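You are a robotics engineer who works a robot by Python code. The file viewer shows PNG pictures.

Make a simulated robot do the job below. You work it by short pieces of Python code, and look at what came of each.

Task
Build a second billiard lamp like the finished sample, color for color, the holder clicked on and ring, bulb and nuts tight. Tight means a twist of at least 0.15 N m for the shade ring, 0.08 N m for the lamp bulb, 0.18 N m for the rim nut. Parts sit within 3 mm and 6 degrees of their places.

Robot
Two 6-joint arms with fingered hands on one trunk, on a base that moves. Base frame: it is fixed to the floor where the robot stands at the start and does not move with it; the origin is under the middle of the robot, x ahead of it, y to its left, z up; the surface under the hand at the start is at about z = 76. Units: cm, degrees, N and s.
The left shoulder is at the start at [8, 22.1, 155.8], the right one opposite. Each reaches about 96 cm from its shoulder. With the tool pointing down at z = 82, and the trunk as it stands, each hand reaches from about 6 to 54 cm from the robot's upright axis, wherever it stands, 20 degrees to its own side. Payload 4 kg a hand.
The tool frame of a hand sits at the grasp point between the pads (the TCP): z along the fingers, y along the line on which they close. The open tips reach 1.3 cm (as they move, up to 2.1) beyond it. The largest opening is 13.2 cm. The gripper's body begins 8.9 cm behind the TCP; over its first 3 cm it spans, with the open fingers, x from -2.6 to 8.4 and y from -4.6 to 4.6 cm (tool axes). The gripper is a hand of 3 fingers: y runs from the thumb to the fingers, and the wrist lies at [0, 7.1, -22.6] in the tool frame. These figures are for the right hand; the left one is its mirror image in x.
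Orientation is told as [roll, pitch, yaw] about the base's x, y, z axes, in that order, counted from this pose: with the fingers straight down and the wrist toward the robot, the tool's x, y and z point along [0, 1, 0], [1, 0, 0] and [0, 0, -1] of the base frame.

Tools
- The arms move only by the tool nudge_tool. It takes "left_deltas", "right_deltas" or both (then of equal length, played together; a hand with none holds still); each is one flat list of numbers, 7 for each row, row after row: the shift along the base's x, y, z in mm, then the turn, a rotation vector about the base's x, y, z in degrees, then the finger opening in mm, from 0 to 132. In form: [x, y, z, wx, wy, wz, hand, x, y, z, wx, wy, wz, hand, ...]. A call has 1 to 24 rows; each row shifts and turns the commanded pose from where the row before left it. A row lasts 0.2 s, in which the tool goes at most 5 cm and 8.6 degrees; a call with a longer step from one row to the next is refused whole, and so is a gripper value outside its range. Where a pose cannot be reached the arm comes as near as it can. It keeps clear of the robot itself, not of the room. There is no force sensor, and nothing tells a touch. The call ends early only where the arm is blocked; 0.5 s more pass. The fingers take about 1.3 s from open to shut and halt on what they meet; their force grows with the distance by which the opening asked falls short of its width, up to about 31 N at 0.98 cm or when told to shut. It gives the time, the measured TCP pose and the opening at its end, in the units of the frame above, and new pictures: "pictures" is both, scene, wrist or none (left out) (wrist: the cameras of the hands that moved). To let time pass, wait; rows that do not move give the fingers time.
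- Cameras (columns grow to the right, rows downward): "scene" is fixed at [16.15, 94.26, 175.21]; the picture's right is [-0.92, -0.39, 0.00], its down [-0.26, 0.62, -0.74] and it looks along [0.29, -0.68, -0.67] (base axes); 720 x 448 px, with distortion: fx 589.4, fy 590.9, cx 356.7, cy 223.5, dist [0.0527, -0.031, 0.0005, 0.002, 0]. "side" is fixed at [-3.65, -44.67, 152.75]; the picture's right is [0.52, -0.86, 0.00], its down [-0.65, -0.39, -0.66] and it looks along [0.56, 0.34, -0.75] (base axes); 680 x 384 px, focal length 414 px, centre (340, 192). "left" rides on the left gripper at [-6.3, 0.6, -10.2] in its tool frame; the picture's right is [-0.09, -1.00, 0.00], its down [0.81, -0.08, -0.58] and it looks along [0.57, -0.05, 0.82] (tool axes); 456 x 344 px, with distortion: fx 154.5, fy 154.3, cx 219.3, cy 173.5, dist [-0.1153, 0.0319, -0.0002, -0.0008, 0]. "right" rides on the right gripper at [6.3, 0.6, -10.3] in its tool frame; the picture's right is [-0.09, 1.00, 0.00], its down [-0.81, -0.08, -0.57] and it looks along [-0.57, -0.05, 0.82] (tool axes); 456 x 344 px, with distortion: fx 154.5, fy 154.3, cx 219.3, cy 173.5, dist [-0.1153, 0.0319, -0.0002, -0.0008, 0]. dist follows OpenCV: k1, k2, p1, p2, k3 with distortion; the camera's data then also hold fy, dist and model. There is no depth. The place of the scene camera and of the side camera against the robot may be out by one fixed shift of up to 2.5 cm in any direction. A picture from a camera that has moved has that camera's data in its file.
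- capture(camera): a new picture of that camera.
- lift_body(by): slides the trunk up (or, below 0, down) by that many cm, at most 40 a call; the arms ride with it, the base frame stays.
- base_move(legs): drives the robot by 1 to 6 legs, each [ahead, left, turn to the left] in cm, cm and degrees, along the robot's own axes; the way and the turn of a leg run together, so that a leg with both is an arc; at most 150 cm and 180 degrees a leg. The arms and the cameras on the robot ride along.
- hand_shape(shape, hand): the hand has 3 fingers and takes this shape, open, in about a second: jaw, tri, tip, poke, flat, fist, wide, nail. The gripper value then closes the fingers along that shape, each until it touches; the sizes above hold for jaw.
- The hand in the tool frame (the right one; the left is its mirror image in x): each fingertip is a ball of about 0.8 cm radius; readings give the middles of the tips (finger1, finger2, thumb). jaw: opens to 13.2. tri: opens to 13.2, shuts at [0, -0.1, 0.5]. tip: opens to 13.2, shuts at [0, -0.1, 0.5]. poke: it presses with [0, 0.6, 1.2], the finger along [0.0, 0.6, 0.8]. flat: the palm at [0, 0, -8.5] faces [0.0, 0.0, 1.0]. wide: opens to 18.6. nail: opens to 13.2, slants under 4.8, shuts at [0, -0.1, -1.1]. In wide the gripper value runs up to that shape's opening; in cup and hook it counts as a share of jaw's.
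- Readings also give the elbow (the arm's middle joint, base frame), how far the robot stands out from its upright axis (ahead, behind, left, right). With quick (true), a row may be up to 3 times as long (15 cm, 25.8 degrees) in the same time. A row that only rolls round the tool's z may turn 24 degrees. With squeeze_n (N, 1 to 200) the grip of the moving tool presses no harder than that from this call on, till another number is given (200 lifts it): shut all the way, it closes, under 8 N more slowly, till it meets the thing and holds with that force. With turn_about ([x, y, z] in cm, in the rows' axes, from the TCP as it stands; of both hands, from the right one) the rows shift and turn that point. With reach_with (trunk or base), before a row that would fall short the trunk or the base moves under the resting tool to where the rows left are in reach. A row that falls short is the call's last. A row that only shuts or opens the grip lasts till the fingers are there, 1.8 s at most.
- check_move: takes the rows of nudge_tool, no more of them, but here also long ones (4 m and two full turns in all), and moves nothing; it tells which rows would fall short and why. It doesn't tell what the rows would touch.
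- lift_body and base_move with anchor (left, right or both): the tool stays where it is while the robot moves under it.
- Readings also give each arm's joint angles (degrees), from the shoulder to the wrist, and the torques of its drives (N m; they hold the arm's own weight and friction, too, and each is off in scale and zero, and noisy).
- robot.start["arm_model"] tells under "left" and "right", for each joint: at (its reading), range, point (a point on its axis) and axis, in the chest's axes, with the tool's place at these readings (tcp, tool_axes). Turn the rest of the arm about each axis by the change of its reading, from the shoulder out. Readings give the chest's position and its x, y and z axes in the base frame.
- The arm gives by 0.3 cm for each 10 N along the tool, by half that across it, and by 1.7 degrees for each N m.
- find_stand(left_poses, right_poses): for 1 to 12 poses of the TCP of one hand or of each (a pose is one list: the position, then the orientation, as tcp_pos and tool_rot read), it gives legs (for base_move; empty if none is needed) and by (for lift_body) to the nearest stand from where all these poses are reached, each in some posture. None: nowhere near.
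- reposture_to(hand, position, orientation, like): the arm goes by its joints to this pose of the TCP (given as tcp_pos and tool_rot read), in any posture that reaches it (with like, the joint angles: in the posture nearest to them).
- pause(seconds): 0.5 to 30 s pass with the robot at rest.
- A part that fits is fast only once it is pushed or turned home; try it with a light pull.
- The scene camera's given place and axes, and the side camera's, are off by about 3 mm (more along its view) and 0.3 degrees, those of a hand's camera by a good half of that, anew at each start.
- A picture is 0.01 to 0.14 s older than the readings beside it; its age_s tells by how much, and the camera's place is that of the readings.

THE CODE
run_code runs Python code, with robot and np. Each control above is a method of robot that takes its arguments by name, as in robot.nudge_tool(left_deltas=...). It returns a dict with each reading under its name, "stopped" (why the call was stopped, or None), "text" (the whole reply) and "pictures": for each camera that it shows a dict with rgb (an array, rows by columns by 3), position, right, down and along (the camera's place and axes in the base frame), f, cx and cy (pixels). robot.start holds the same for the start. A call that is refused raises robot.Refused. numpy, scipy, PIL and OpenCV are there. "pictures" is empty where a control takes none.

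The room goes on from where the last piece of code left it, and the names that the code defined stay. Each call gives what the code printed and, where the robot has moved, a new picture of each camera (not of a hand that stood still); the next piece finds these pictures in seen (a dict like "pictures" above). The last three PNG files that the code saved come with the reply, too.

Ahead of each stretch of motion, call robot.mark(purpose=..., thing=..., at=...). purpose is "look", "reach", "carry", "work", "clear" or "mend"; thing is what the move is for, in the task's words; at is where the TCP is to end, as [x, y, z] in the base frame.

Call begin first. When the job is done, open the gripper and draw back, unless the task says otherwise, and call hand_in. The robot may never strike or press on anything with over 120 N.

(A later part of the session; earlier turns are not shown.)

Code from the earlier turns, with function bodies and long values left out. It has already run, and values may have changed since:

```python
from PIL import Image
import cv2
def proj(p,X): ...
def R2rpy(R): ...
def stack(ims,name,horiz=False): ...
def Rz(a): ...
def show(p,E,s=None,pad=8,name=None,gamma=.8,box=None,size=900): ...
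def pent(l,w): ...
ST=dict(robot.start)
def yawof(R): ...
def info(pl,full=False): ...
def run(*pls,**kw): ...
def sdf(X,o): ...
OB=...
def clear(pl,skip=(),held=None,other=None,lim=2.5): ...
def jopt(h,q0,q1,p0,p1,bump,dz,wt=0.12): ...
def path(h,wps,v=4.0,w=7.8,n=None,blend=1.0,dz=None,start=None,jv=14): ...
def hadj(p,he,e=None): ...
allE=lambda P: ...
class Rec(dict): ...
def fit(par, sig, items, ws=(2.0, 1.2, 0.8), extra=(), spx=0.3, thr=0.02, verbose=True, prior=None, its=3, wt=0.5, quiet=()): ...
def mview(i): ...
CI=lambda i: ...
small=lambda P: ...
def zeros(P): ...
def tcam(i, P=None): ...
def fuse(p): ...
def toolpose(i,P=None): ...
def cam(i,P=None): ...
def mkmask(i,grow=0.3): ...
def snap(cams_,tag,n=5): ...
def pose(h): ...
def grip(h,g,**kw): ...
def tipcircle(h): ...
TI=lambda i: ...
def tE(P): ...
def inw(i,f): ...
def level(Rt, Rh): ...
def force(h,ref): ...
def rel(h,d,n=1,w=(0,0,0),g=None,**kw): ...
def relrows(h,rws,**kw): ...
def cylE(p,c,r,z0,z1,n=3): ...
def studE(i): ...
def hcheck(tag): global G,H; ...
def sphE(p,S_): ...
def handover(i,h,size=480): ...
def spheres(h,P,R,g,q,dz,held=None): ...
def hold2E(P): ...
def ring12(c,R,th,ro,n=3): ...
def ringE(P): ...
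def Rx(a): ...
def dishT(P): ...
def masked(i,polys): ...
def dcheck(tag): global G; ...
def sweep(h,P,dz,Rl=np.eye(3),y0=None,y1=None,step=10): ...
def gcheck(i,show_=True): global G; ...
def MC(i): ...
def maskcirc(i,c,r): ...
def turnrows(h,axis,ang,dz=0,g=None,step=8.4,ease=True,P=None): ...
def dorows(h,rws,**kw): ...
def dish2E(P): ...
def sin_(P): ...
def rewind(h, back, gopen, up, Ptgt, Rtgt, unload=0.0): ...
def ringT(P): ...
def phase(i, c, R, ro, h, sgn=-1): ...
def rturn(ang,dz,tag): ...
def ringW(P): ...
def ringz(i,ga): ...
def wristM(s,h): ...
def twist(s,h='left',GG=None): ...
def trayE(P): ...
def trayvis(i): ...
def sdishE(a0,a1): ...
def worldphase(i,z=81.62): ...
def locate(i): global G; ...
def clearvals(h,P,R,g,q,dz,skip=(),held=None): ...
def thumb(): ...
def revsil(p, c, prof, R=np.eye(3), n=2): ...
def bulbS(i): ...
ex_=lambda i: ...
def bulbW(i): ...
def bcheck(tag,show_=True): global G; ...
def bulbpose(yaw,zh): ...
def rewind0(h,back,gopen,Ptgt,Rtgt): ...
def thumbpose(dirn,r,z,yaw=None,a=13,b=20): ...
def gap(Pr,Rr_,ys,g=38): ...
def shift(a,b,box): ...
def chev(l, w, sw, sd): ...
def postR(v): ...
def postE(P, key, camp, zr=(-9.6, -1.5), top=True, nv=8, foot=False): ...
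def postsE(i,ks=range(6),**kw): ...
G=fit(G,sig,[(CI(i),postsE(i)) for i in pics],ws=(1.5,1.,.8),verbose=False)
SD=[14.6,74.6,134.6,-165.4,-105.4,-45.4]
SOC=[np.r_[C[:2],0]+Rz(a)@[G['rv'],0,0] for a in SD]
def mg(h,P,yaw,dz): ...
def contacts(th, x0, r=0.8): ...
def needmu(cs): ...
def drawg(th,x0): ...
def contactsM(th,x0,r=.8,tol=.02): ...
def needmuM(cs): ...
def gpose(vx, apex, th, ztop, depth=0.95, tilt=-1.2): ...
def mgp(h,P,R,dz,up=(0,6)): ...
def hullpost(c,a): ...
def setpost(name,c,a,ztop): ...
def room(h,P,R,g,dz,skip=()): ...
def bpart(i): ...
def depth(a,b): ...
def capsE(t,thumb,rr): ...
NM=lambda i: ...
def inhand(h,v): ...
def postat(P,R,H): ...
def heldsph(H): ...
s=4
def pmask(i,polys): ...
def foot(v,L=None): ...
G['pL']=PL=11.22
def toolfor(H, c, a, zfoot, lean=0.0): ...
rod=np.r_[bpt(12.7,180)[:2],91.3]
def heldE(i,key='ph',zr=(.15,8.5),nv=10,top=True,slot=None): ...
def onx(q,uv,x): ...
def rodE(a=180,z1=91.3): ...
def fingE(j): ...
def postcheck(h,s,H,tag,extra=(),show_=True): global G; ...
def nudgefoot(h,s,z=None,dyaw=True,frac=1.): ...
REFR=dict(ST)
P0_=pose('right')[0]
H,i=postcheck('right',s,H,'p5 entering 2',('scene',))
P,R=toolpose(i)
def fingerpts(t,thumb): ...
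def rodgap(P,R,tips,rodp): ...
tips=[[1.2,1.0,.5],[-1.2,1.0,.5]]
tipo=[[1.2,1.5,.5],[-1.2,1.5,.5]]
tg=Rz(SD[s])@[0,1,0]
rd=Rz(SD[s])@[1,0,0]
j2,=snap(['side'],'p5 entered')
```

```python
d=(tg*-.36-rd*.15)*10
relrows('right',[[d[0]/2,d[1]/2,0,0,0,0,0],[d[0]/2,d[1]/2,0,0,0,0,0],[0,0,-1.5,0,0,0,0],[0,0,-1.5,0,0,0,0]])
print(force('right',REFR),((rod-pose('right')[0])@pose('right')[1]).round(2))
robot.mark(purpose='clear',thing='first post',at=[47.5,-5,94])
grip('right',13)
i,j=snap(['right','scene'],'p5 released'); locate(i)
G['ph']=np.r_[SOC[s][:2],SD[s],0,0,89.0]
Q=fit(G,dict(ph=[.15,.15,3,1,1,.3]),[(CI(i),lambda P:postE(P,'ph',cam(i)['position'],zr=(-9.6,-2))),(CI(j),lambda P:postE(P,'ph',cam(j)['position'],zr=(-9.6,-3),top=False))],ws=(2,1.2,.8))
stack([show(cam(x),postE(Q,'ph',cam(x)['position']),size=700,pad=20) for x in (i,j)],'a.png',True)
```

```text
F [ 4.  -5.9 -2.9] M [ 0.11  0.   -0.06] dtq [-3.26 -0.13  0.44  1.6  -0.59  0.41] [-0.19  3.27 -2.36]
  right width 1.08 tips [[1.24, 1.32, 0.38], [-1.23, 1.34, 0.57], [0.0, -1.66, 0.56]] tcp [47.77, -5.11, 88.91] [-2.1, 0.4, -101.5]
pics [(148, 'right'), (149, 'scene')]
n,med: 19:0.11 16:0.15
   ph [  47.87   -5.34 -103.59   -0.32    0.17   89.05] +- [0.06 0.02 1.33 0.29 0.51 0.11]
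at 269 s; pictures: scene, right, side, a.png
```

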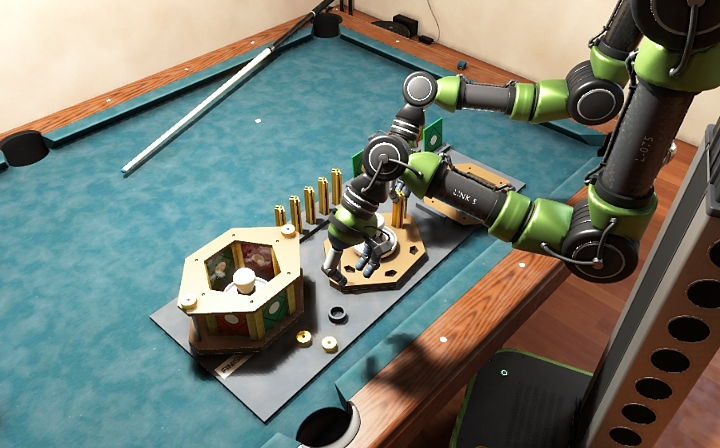

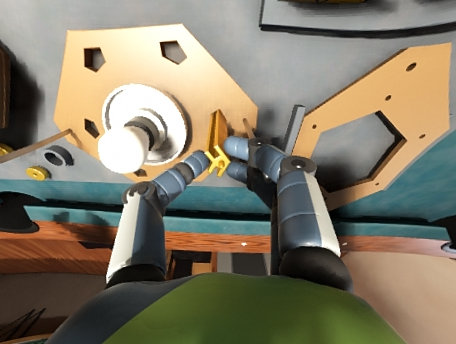

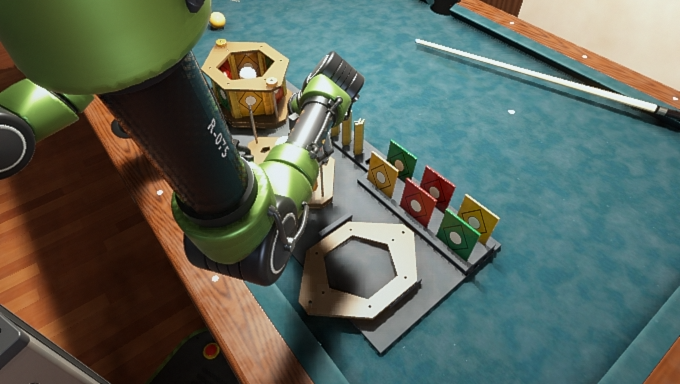

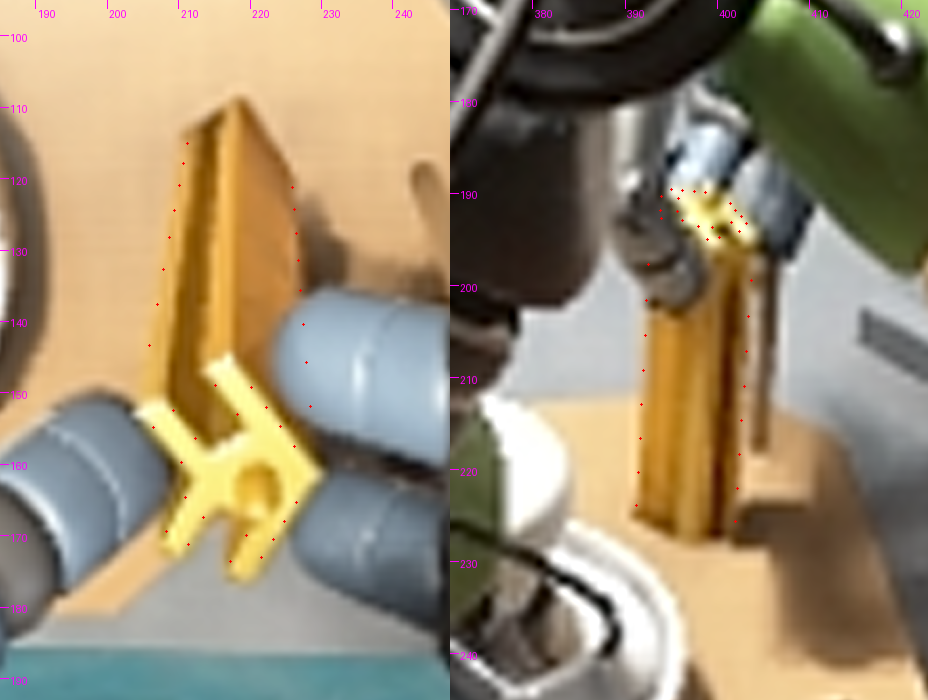

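```python
PP={s:Q['ph'].copy()}; setpost('s%d'%s,SOC[s],SD[s],89.05)
def overpost(h,k,up=2.6,pre=(),mode='c',g=15,bump=(0,0,0),zc=6,dry=False,dz=None):
    P,R=pose(h); PA,RA=gpose(G['p%d'%k],-108.9,0,88.06,depth=.8)
    pl=path(h,list(pre)+[(PA+[0,0,zc],RA,g,mode,None,bump),(PA+[0,0,up],RA,g,'c',1.8)],v=3.5,dz=dz); info(pl); clear(pl,lim=1.5)
    if not dry: run(pl)
    return pl
def seepost(h,k,tag,nb=()):
    global G
    i,=snap([h],tag); locate(i); ks=(k,)+tuple(nb)
    Q=fit(G,{'p%d'%x:[.15,.15,2,.2,.2,.03] for x in ks},[(CI(i),postsE(i,ks,zr=(-9,-1.5),nv=6))],ws=(2,1.2,.8))
    G['p%d'%k][:2]=Q['p%d'%k][:2]; P,R=toolpose(i); Pn,Rn=gpose(G['p%d'%k],-108.9,0,88.06,depth=.8); print('to go',(Pn-P).round(2),round(yawof(Rn)-yawof(R),1))
    show(cam(i),postsE(i,ks,zr=(-9.6,-.5))(Q),size=600,gamma=1.1,pad=25,name='a.png'); return Pn,Rn
P,R=pose('right')
robot.mark(purpose='reach',thing='second post',at=[float(x) for x in gpose(G['p4'],-108.9,0,88.06,depth=.8)[0]])
pl=overpost('right',4,pre=[(P+[0,0,2.5],R,15,'c',1.2),(P+[0,0,5.2],R,15,'c',2.5)])
Pn,Rn=seepost('right',4,'over p4',(3,))
```

```text
right 12 rows; max step 35.0 mm 1.6 deg min margin 31 max dq 8 end q [ -8.  29.   0.  56.  36. -69. 109.] max tilt 2
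  clear right {'rodR': (-0.3, 'finger', 1), 's4': (-0.3, 'finger', 0), 's4pin': (0.7, 'finger', 1), 'p4pin': (1.0, 'finger', 12), 'p4': (1.1, 'finger', 12)}
  right at [64.82 -7.78 90.21] [0.1, -1.1, -108.6] err [ 0.03  0.04 -0.11] [ 0.1 -0.1  0.3] w 1.47
pics [(150, 'right')]
n,med: 42:0.19
   p4 [ 6.4670e+01 -8.1300e+00 -1.0807e+02  5.0000e-02 -5.0000e-02  8.8060e+01] +- [0.04 0.02 1.24 0.17 0.19 0.03]
   p3 [ 6.6170e+01 -3.7300e+00 -1.0806e+02 -3.0000e-02  1.4000e-01  8.8060e+01] +- [0.04 0.02 1.21 0.19 0.18 0.03]
to go [-0.   -0.08 -2.49] -0.2
at 272 s; pictures: scene, right, side, a.png
```

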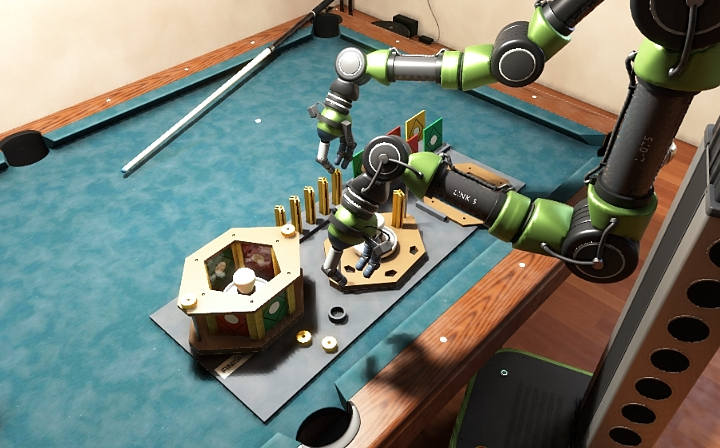

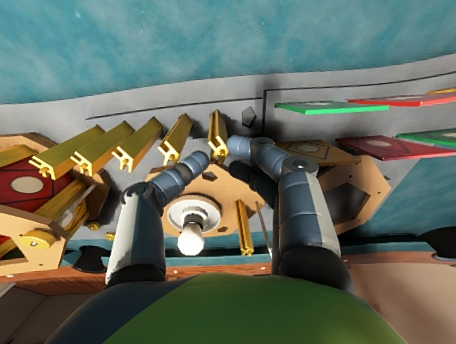

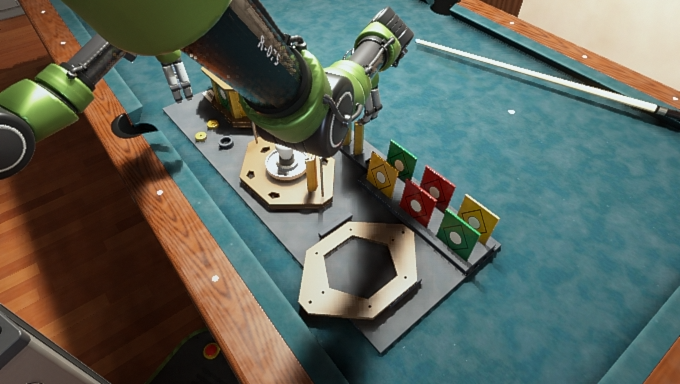

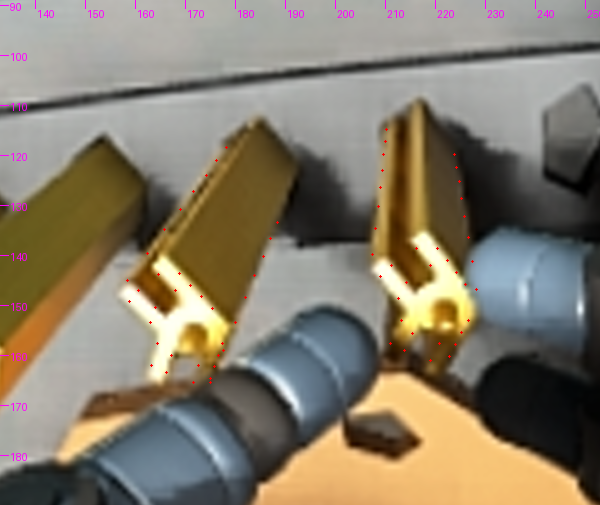

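```python
def pickpost(h,k,Pn,Rn):
    run(path(h,[(Pn+[0,0,1.3],Rn,None),(Pn,Rn,None)],v=1.2)); grip(h,0,squeeze_n=7)
    i,=snap([h],'p%d gripped'%k); locate(i)
    for n in ('p%d'%k,'p%dpin'%k): OB.pop(n,None)
    G['ph']=G['p%d'%k].copy(); Q=fit(G,dict(ph=[.1,.1,2,.6,.6,.03]),[(CI(i),heldE(i,zr=(1.5,8.5)))],ws=(1.5,1.2,.8),verbose=False); print('in rack',Q['ph'].round(2))
    show(cam(i),heldE(i,zr=(1.5,8.5))(Q),size=600,gamma=1.0,pad=12,name='b.png')
    return inhand(h,np.r_[(Q['ph'][:2]+G['ph'][:2])/2,G['ph'][2:]])
H=pickpost('right',4,Pn,Rn); print(H[0].round(2))
assert .3<ST['right_width']<.8
s=5; P,R=pose('right'); Pt,Rt=toolfor(H,SOC[s],SD[s],79.6)
pl=path('right',[(P+[0,0,1.6],R,0,'c',1.0),(P+[-.5,0,3.8],R,0,'c',2),(Pt+[0,0,1.1],Rt,0),(Pt,Rt,0,'c',.8)],v=3); info(pl); clear(pl,held=heldsph(H),lim=1.5)
robot.mark(purpose='carry',thing='second post to its socket',at=[float(x) for x in toolfor(H,SOC[s],SD[s],77.8)[0]])
run(pl); REFR=dict(ST)
H,i=postcheck('right',s,H,'p4 over socket',('side',))
```

```text
right at [64.78 -7.9  87.82] [0.0, -1.1, -109.1] err [ 0.01 -0.06  0.1 ] [ 0.1 -0.  -0.2] w 1.47
  right width 0.66 tips [[1.2, 1.16, 0.47], [-1.13, 1.08, 0.52], [-0.01, -1.25, 0.41]] tcp [64.76, -7.91, 87.79] [0.0, -1.1, -109.1]
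pics [(151, 'right')]
in rack [  64.66   -8.24 -108.91    0.63    0.27   88.06]
[ 0.    0.31 -0.33]
right 15 rows; max step 13.1 mm 7.3 deg min margin 10 max dq 6 end q [ -15.   29.    0.   56.   34. -104.   64.] max tilt 1
  clear right {'tray': (0.2, 'held', 0), 'postrack': (-0.9, 'held', 0), 'p3': (0.6, 'finger', 0), 'p3pin': (0.4, 'finger', 0), 'base': (0.7, 'held', 15)}
  right at [56.78 -2.82 90.53] [-0.1, -1.6, -45.5] err [ 0.03 -0.13  0.05] [-0.3 -0.2  0.3] w 0.69
pics [(152, 'right'), (153, 'side')]
foot [57.13 -2.75 79.76] off (radial, tangential) 0.00 0.22 yaw off 0.3 top leans (rad,tan) deg [ 1. -1.] foot moved in hand [-0.01  0.23  0.03] score 9.3 1.3
at 278 s; pictures: scene, right, side, b.png, a.png
```

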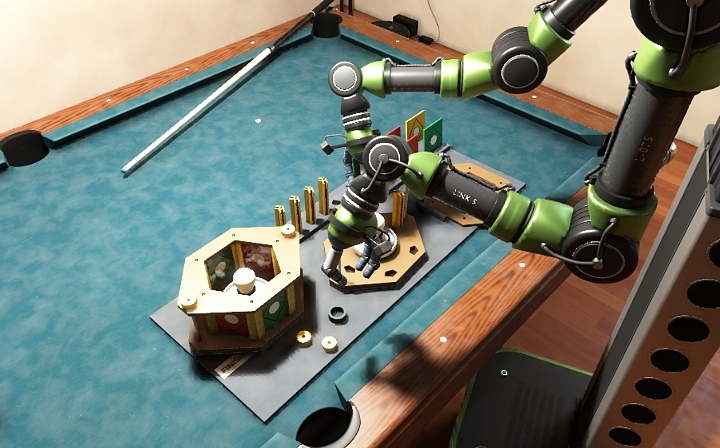

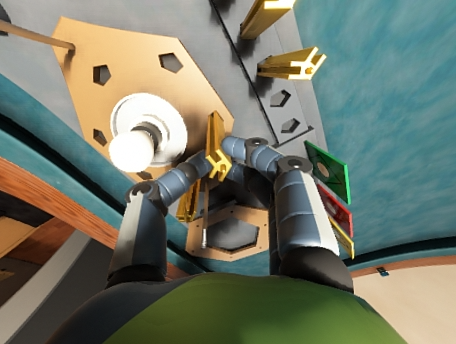

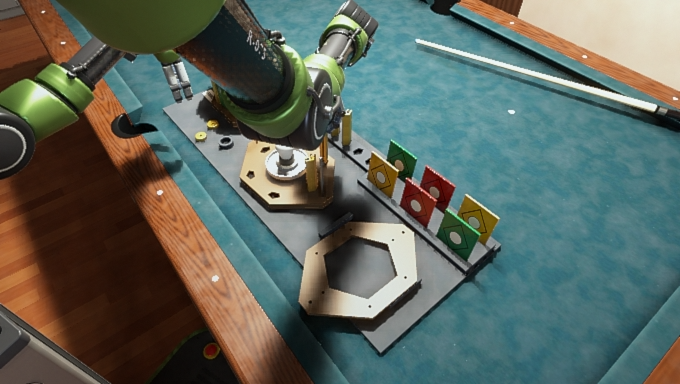

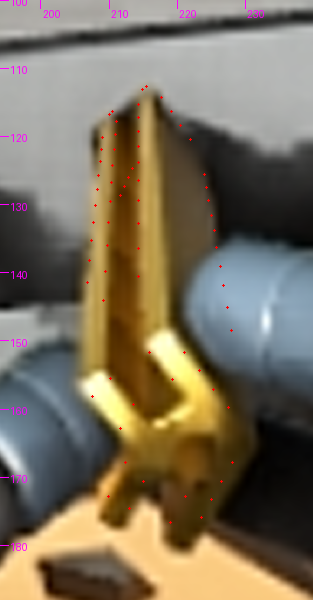

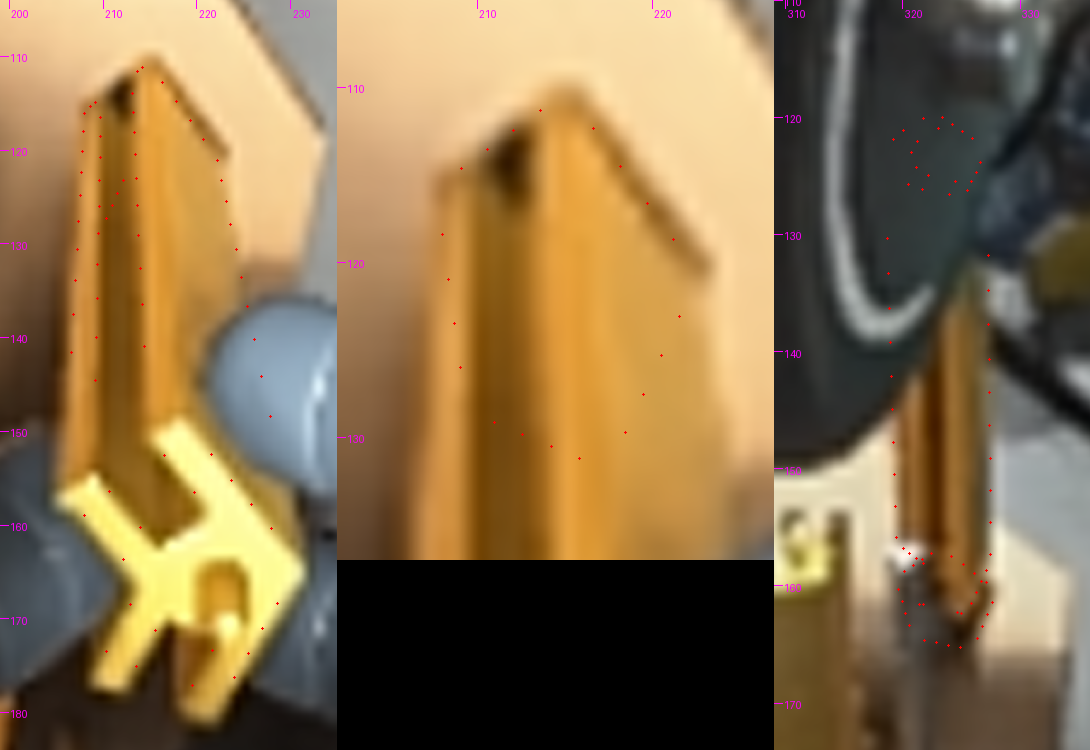

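```python
def nudgefoot(h,s,z=None,dyaw=True,frac=1.,n=2):
    f=foot(G['ph']); d=np.r_[(SOC[s][:2]-f[:2])*frac,0 if z is None else z-f[2]]; dy=-((G['ph'][2]-SD[s]+180)%360-180) if dyaw else 0
    P=pose(h)[0]; o=np.r_[P[:2]-f[:2],0]; d=d+Rz(dy)@o-o; print('shift',d.round(2),round(dy,1))
    relrows(h,[[d[0]*10,d[1]*10,d[2]*10/n,0,0,dy,0]]+[[0,0,d[2]*10/n,0,0,0,0]]*(n-1))
nudgefoot('right',s,79.17,dyaw=False,n=3)
H,i=postcheck('right',s,H,'p4 at socket')
```

```text
shift [-0.16 -0.15 -0.59] 0
pics [(154, 'right')]
foot [56.99 -2.73 79.16] off (radial, tangential) -0.11 0.14 yaw off -0.4 top leans (rad,tan) deg [ 1.4 -1.7] foot moved in hand [0.07 0.17 0.02] score 9.5 1.3
at 279 s; pictures: scene, right, side, a.png
```

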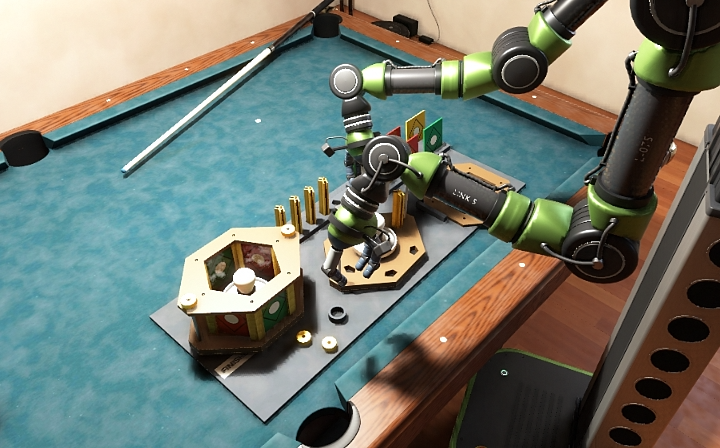

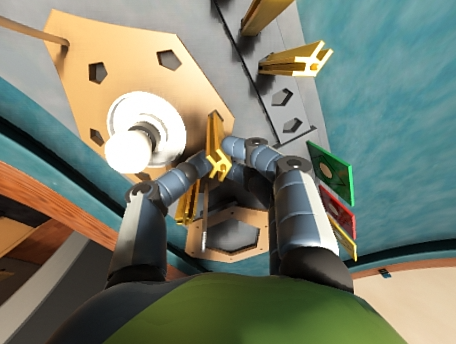

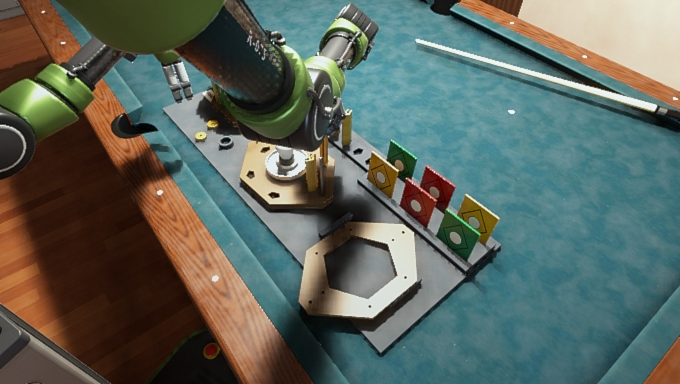

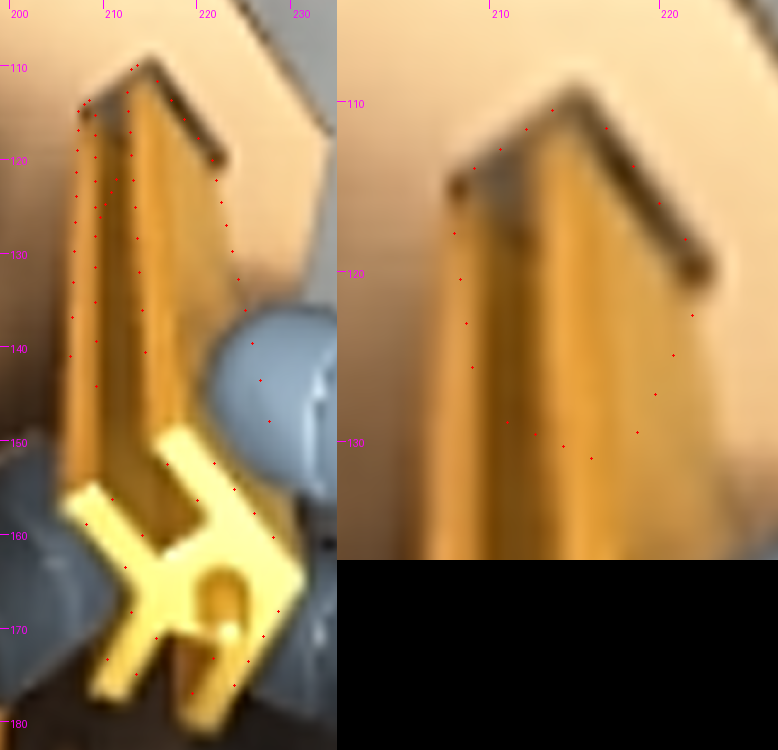

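```python
from scipy.optimize import least_squares
from scipy.ndimage import gaussian_filter
def cover(uv,box,ss):
    # soft coverage of a polygon on the supersampled patch
    x0,y0,x1,y1=box; m=np.zeros(((y1-y0)*ss,(x1-x0)*ss),np.uint8)
    cv2.fillPoly(m,[np.round((((uv-[x0,y0])+.5)*ss-.5)*64).astype(np.int32)],255,cv2.LINE_8,6); return m>0
def renderfoot(p,top,f,a,sc,sa,box,shape,ss=8,zp=78.99):
    pl_,pw_,sw_,hl_,hw_=shape; V=chev(pl_,pw_,sw_,.55)@Rz(a).T; lab=np.zeros(((box[3]-box[1])*ss,(box[2]-box[0])*ss),np.uint8)
    lab[cover(proj(p,pent(hl_,hw_)@Rz(sa).T+np.r_[sc[:2],zp]),box,ss)]=1
    fb=f if f[2]>=zp else f+(top-f)*(zp-f[2])/(top[2]-f[2]); up=fb+(top-fb)*.75; c=p['position']; fs=[]
    for k in range(14):
        A,B=V[k],V[(k+1)%14]; e=B-A; n=np.array([e[1],-e[0],0])
        if n@(c-fb-A)>0 or n@(c-up-A)>0: fs.append((-np.linalg.norm((c-fb-(A+B)/2)[:2]),k))
    for _,k in sorted(fs):
        A,B=V[k],V[(k+1)%14]; t=np.linspace(0,1,5)[:,None]; L=fb+(up-fb)*t
        lab[cover(proj(p,np.vstack([L+A,(L+B)[::-1]])),box,ss)]=2+k
    return lab
def footfit(i,v,s,sig=.6,shape=None,free=(0,1,2,3),show_=True,sa=None,sc=None):
    p=cam(i); shape=SHAPE if shape is None else shape; top=np.r_[v[:2],v[5]]; f0=foot(v); sa=SD[s] if sa is None else sa; sc0=SOC[s] if sc is None else sc
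    uv=proj(p,pent(1.9,1.05)@Rz(sa).T+np.r_[sc0[:2],78.99]); box=(int(uv[:,0].min())-1,int(uv[:,1].min()),int(uv[:,0].max())+2,int(uv[:,1].max())-3)
    W=cover(uv,box,1); W|=cover(uv+[0,6],box,1); W&=~p['mask'][box[1]:box[3],box[0]:box[2]]
    I=(p['rgb'][box[1]:box[3],box[0]:box[2]]/255.); yy,xx=np.mgrid[:I.shape[0],:I.shape[1]]; xx=(xx-xx.mean())/8; yy=(yy-yy.mean())/8; ss=8; Rs=Rz(sa)
    def model(x):
        lab=renderfoot(p,top,f0+Rs@[x[0],x[1],0],v[2]+x[4],sc0+Rs@[x[2],x[3],0],sa,box,shape,ss); A=[];reg=[]
        for k in range(16):
            m=(lab==k).astype(np.float32)
            if not m.any(): continue
            m=cv2.GaussianBlur(m,(0,0),sig*ss,borderType=cv2.BORDER_REPLICATE).reshape(I.shape[0],ss,I.shape[1],ss).mean((1,3)); A+=[m,m*xx,m*yy]; reg+=[.05,.6,.6]
        A=np.stack(A,-1); pr=np.zeros((len(reg),3)); pr[::3]=[.6,.42,.15]; pr[3]=[.22,.16,.1]; reg=np.array(reg); reg[3]=.7
        c=np.linalg.solve(A[W].T@A[W]+np.diag(reg**2),A[W].T@I[W]+reg[:,None]**2*pr); return A@c,(c-pr)*reg[:,None]
    def cost(x):
        M,r=model(x); return ((M-I)[W]**2).sum()+(r**2).sum()+.02*((x[2]/.08)**2+(x[3]/.08)**2+(x[4]/1.5)**2)
    from scipy.optimize import minimize
    st=[(cost(np.array([a,b,0,0,0])),a,b) for a in (-.08,0,.08) for b in (-.3,-.15,0,.15,.3)]; _,a,b=min(st); sca=np.array([1,1,1,1,15.])
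    x0=np.array([a,b,0,0,0]); r=minimize(lambda y:cost(y*sca),x0,method='Nelder-Mead',options=dict(initial_simplex=np.vstack([x0,x0+np.eye(5)*.06]),xatol=.004,fatol=1e-3,maxfev=260)); x=r.x*sca
    f=f0+Rs@[x[0],x[1],0]; scn=sc0+Rs@[x[2],x[3],0]; off=Rs.T@(f-scn); M,_=model(x)
    im=stack([Image.fromarray((np.clip(Z*W[...,None],0,1)*255).astype(np.uint8)).resize((I.shape[1]*11,I.shape[0]*11),Image.NEAREST) for Z in (I,M)],None)
    return dict(off=off[:2],x=x,f=f,sc=scn,rms=np.sqrt(((M-I)[W]**2).mean()),im=im,cost=r.fun)
SHAPE=(1.38,.56,.27,1.46,.66)
import time
tests={130:(4,np.r_[47.56,-5.14,-106.3,-1.8,-.2,90.62]),132:(4,np.r_[47.82,-5.14,-106,-1.8,0,90.48]),139:(4,None),141:(4,None),143:(4,None),154:(5,G['ph'].copy())}
def mkv(top,f,a): z=(np.array(top)-f); z/=np.linalg.norm(z); return np.r_[top[:2],a,-np.degrees(z[1]),np.degrees(z[0]),top[2]]
for j,f in ((139,[47.73,-5.04,79.26]),(141,[47.72,-5.18,79.24]),(143,[47.71,-5.29,79.09])):
    P,R=toolpose(j); top=P+R@[-.13,.25,-.56]; tests[j]=(4,mkv(np.r_[top[:2],f[2]+PL],np.array(f),-105.9))
ims=[]
for j,(s_,v) in tests.items():
    t0=time.time(); r=footfit(j,v,s_); print(j,'off',r['off'].round(2),'x',r['x'].round(2),'rms %.3f'%r['rms'],'%.1fs'%(time.time()-t0)); ims.append(r['im'])
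stack(ims,'a.png',True)
```

```text
130 off [ 0.25 -0.11] x [ 0.03 -0.02  0.02 -0.03  0.04] rms 0.038 1.6s
132 off [0.19 0.14] x [ 0.05  0.02  0.03 -0.02  0.38] rms 0.046 1.9s
139 off [-0.18 -0.08] x [ 0.01  0.   -0.04 -0.03  0.51] rms 0.058 1.5s
141 off [-0.08 -0.07] x [-0.    0.05 -0.03  0.04  0.37] rms 0.058 1.8s
143 off [ 0.   -0.09] x [ 0.01  0.03  0.02  0.07 -0.55] rms 0.051 1.2s
154 off [-0.13 -0.09] x [-0.01 -0.19  0.02  0.04  0.5 ] rms 0.033 1.4s
at 279 s; pictures: a.png
```

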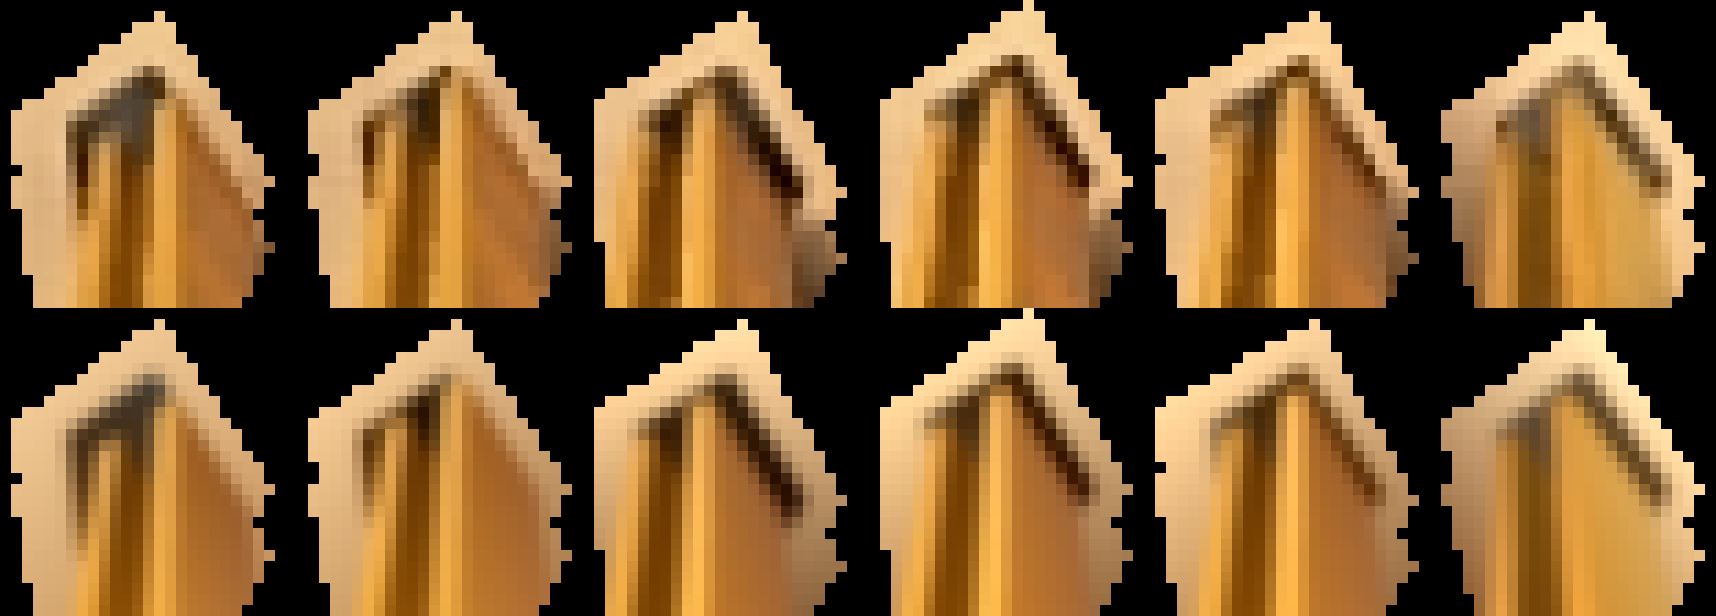

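```python
def footcheck(h,s,H,tag,i=None):
    global G
    if i is None: H,i=postcheck(h,s,H,tag,show_=False)
    v=G['ph']; r=footfit(i,v,s,sig=.4); f=np.r_[SOC[s][:2]+(Rz(SD[s])@np.r_[r['off'],0])[:2],r['f'][2]]
    G['ph']=mkv(np.r_[v[:2],v[5]],f,v[2]); print('=> foot off (radial, tangential)',r['off'].round(2),'z %.2f rms %.3f'%(f[2],r['rms']),r['x'].round(2))
    stack([r['im'],show(cam(i),heldE(i)(G),size=600,gamma=1.0,pad=9)],'a.png',True)
    return inhand(h,G['ph']),i,r['off']
H,i,off=footcheck('right',s,H,'',i)
nudgefoot('right',s,79.07,dyaw=False,n=1)
H,i,off=footcheck('right',s,H,'p4 centred')
```

```text
=> foot off (radial, tangential) [-0.13 -0.12] z 79.16 rms 0.032 [ 0.01 -0.2   0.02  0.06  1.01]
shift [ 0.18 -0.   -0.09] 0
pics [(155, 'right')]
foot [56.96 -3.01 79.07] off (radial, tangential) 0.07 -0.08 yaw off -0.1 top leans (rad,tan) deg [ 1.4 -0.1] foot moved in hand [-0.02 -0.04  0.03] score 9.6 0
=> foot off (radial, tangential) [ 0.01 -0.13] z 79.07 rms 0.030 [-0.01  0.02  0.06  0.07 -0.37]
at 280 s; pictures: scene, side, a.png
```

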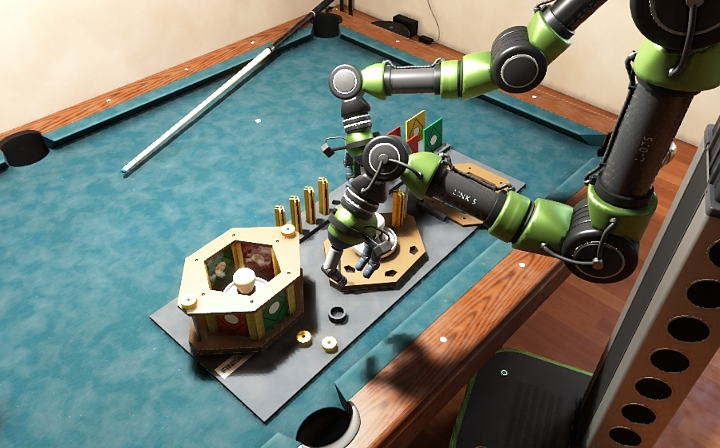

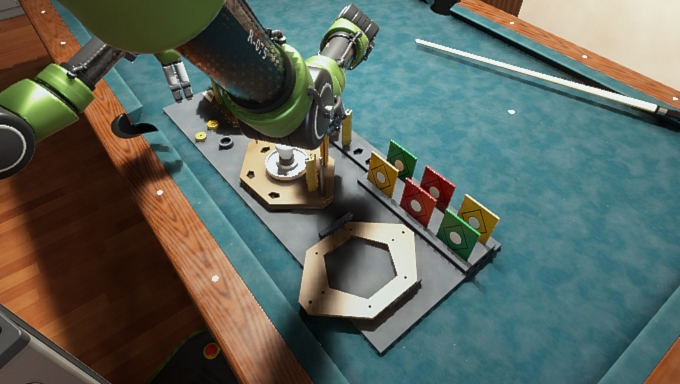

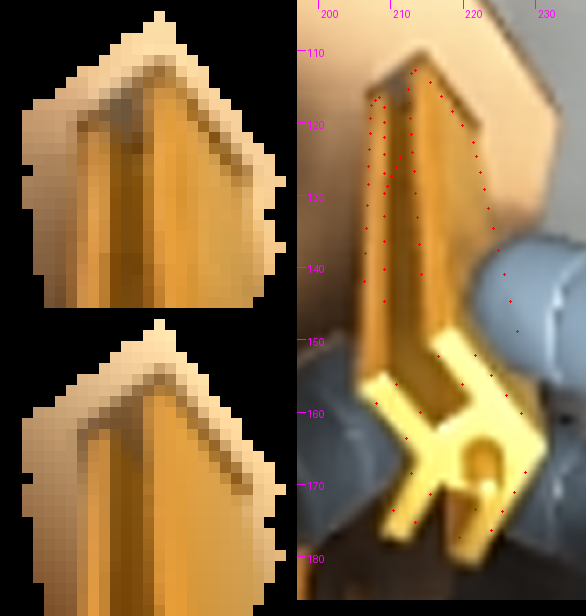

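```python
relrows('right',[[.7,1.2,0,0,0,0,0]])
H,i,off=footcheck('right',s,H,'p4 centred 2')
```

```text
pics [(156, 'right')]
foot [57.23 -2.75 79.08] off (radial, tangential) 0.08 0.30 yaw off 0.6 top leans (rad,tan) deg [ 1.1 -1. ] foot moved in hand [0.29 0.1  0.02] score 10.5 -1.3
=> foot off (radial, tangential) [0.13 0.31] z 79.08 rms 0.041 [ 0.01  0.05 -0.05  0.04  0.2 ]
at 281 s; pictures: scene, side, a.png
```

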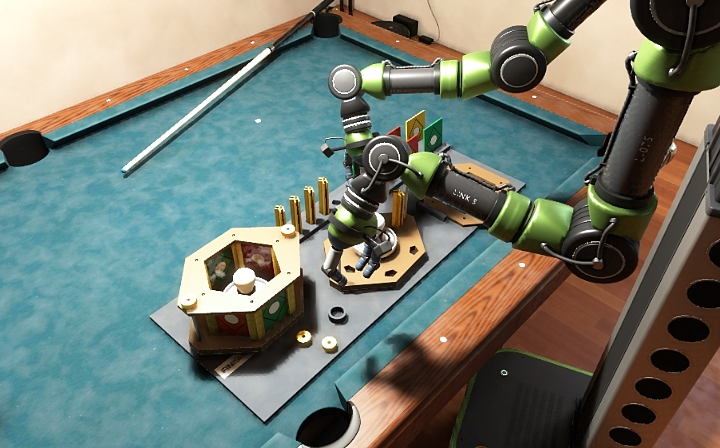

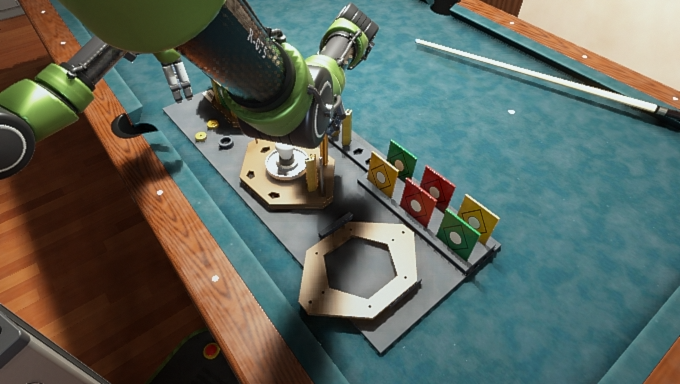

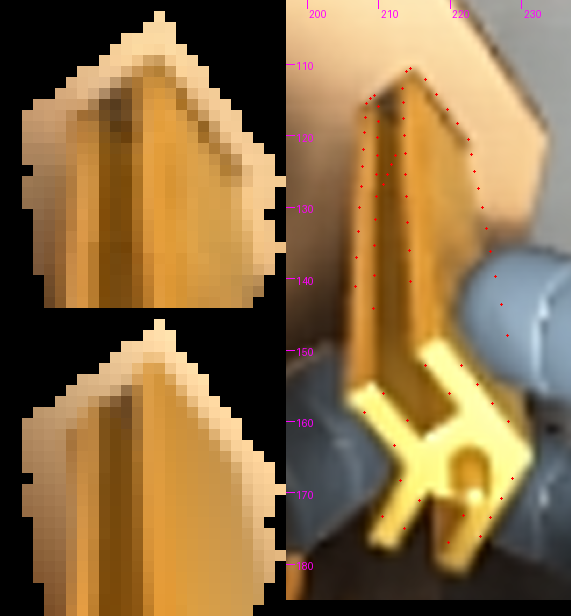

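```python
def footcheck(h,s,H,tag,i=None,wide=False):
    global G
    if i is None:
        if wide: H2,i=postcheck(h,s,H,tag,show_=False); starts=[G['ph'].copy(),postat(*toolpose(i),H)]
        else: i,=snap([h],tag); locate(i); starts=[postat(*toolpose(i),H)]
    else: starts=[postat(*toolpose(i),H)]
    v=starts[0]; starts.append(mkv(np.r_[v[:2],v[5]],np.r_[SOC[s][:2],foot(v)[2]],v[2]))
    rs=[(footfit(i,v,s,sig=.4),v) for v in starts]; print('  tries',[(r['off'].round(2),round(r['cost'],2)) for r,v in rs]); r,v=min(rs,key=lambda t:t[0]['cost'])
    f=np.r_[SOC[s][:2]+(Rz(SD[s])@np.r_[r['off'],0])[:2],r['f'][2]]
    G['ph']=mkv(np.r_[v[:2],v[5]],f,v[2]); tl=Rz(SD[s]).T@postR(G['ph'])[:,2]
    print('=> foot off (radial, tangential)',r['off'].round(2),'z %.2f rms %.3f'%(f[2],r['rms']),'yaw off %.1f'%((v[2]-SD[s]+180)%360-180),'lean',np.degrees(tl[:2]).round(1),'in hand moved',(r['f']-foot(postat(*toolpose(i),H))).round(2))
    stack([r['im'],show(cam(i),heldE(i)(G),size=600,gamma=1.0,pad=9)],'a.png',True)
    G['ph']=mkv(np.r_[v[:2],v[5]],r['f'],v[2]); Hn=inhand(h,G['ph']); G['ph']=mkv(np.r_[v[:2],v[5]],f,v[2])
    return Hn,i,r['off']
P,R=toolpose(155); top=P+R@H[0]; v155=mkv(top,np.array([56.96,-3.01,79.07]),-45.5); H155=(R.T@(top-P),R.T@postR(v155))
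H,i,off=footcheck('right',s,H155,'',i)
```

```text
tries [(array([-0.05,  0.  ]), np.float64(1.49)), (array([0.16, 0.3 ]), np.float64(2.53))]
=> foot off (radial, tangential) [-0.05  0.  ] z 79.08 rms 0.030 yaw off -0.1 lean [1.7 0.5] in hand moved [0.02 0.03 0.  ]
at 281 s; pictures: a.png
```

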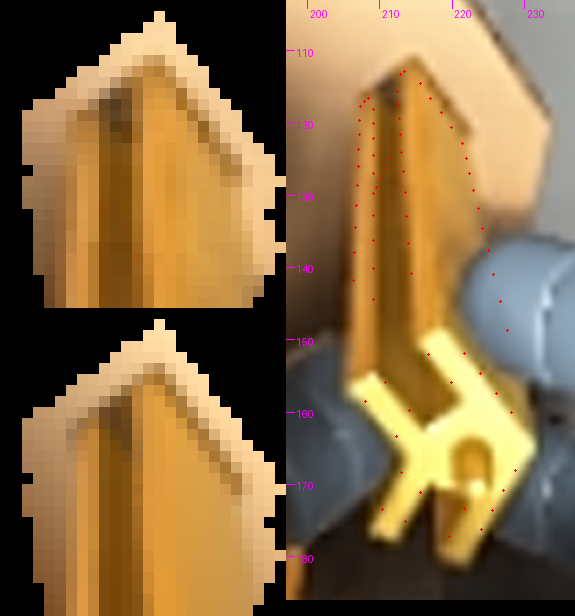

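```python
REFR=dict(ST); P0_=pose('right')[0]
relrows('right',[[.2,-.2,-1,0,0,0,0],[0,0,-1.5,0,0,0,0],[0,0,-2,0,0,0,0]])
print((pose('right')[0]-P0_).round(2),force('right',REFR))
H2,i=postcheck('right',s,H,'p4 entering')
print(H[0].round(2),H2[0].round(2))
```

```text
[-0.13  0.04 -0.63] F [-0.6  1.2 -0. ] M [-0.16 -0.06 -0.04] dtq [ 0.89  0.32 -0.2  -0.11 -0.01 -0.04]
pics [(157, 'right')]
foot [57.15 -2.86 78.57] off (radial, tangential) 0.10 0.16 yaw off 0.0 top leans (rad,tan) deg [0.5 0.1] foot moved in hand [ 0.1  -0.11  0.02] score 9.2 0
[ 0.04  0.41 -0.43] [ 0.05  0.36 -0.46]
at 282 s; pictures: scene, right, side, a.png
```

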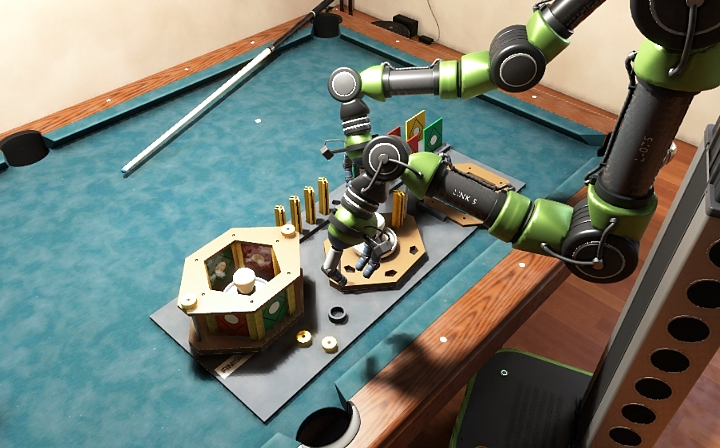

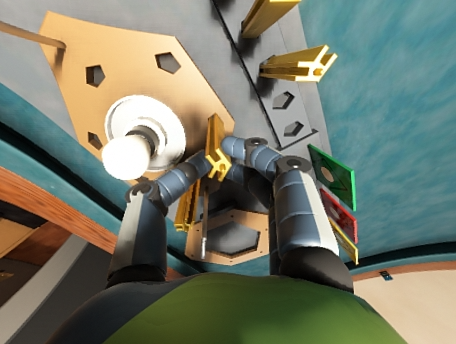

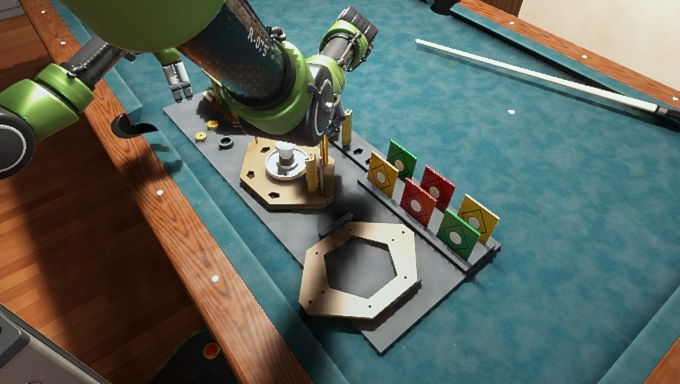

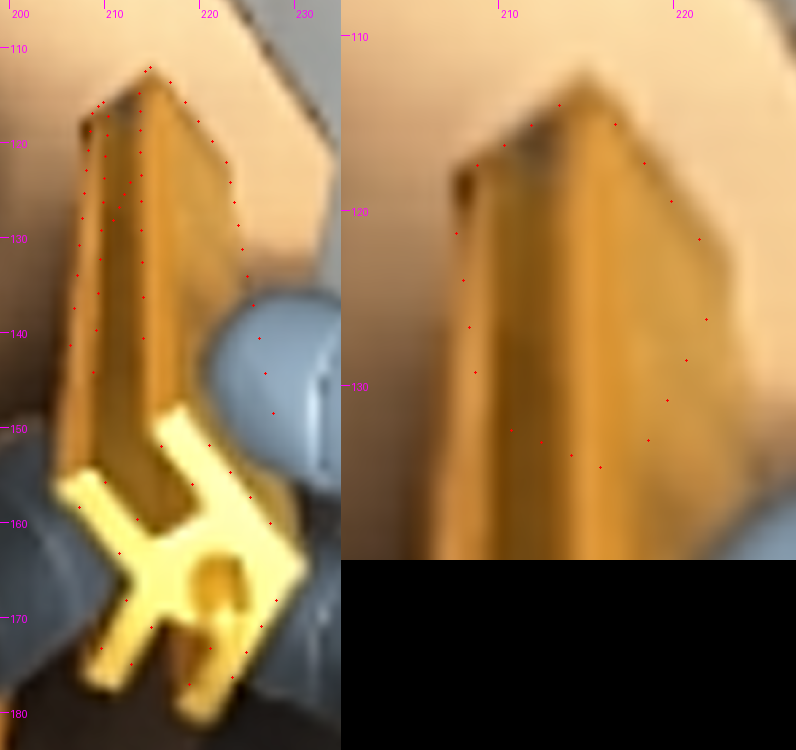

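```python
def seatpost(h,s,g=15,left=.06):
    v=G['ph']; d=np.r_[(SOC[s][:2]-v[:2])*.8,89.0+left-v[5]]*10
    relrows(h,[list(d/3)+[0,0,0,0]]*3); print('seated?',force(h,REFR))
    robot.mark(purpose='clear',thing='post',at=[float(x) for x in pose(h)[0]+[0,0,5]])
    grip(h,g)
    return seeplaced(h,s)
def seeplaced(h,s):
    i,=snap([h],'post released %d'%s); locate(i); G['ph']=np.r_[SOC[s][:2],SD[s],0,0,89.0]
    Q=fit(G,dict(ph=[.15,.15,3,1,1,.3]),[(CI(i),heldE(i,zr=(1.6,8.5)))],ws=(2,1.2,.8),verbose=False); print('placed',Q['ph'].round(2),'socket',SOC[s].round(2))
    show(cam(i),heldE(i,zr=(1.6,8.5))(Q),size=600,gamma=1.0,pad=15,name='b.png'); PP[s]=Q['ph'].copy(); setpost('s%d'%s,SOC[s],SD[s],89.05); return Q['ph']
v=seatpost('right',s)
assert abs(v[5]-89)<.3
P,R=pose('right')
robot.mark(purpose='reach',thing='third post',at=[float(x) for x in gpose(G['p3'],-108.9,0,88.06,depth=.8)[0]])
pl=overpost('right',3,pre=[(P+[0,0,2.2],R,15,'c',1.2),(P+[0,0,4],R,15,'c',2.5)],zc=4.8)
Pn,Rn=seepost('right',3,'over p3',(2,))
```

```text
seated? F [0.1 0.1 0.4] M [ 0.05 -0.01 -0.08] dtq [-0.12 -0.12 -0.37 -0.1  -0.09 -0.02]
  right width 1.28 tips [[1.18, 1.51, 0.54], [-1.17, 1.37, 0.47], [0.01, -1.61, 0.38]] tcp [56.68, -2.71, 88.54] [-0.1, -1.6, -45.5]
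pics [(158, 'right')]
placed [ 57.13  -2.84 -43.3   -0.57   0.5   89.15] socket [56.97 -2.9   0.  ]
right 14 rows; max step 14.9 mm 7.7 deg min margin 10 max dq 6 end q [-13.  34.   0.  47.  37. -64. 110.] max tilt 2
  clear right {'s5': (-0.1, 'finger', 0), 's5pin': (0.7, 'finger', 2), 'p3pin': (1.0, 'finger', 14), 'p3': (1.1, 'finger', 14)}
  right at [66.31 -3.42 90.27] [-0.1, -0.9, -108.9] err [-0.01  0.   -0.05] [ 0.3 -0.  -0. ] w 1.43
pics [(159, 'right')]
n,med: 43:0.16
   p3 [ 6.6180e+01 -3.7700e+00 -1.0836e+02 -4.0000e-02  1.4000e-01  8.8060e+01] +- [0.04 0.02 1.21 0.16 0.19 0.03]
   p2 [ 6.7700e+01  6.0000e-01 -1.0828e+02  5.0000e-02  0.0000e+00  8.8070e+01] +- [0.03 0.02 1.17 0.19 0.18 0.03]
to go [-0.07 -0.07 -2.59] 0.0
at 287 s; pictures: scene, right, side, b.png, a.png
```

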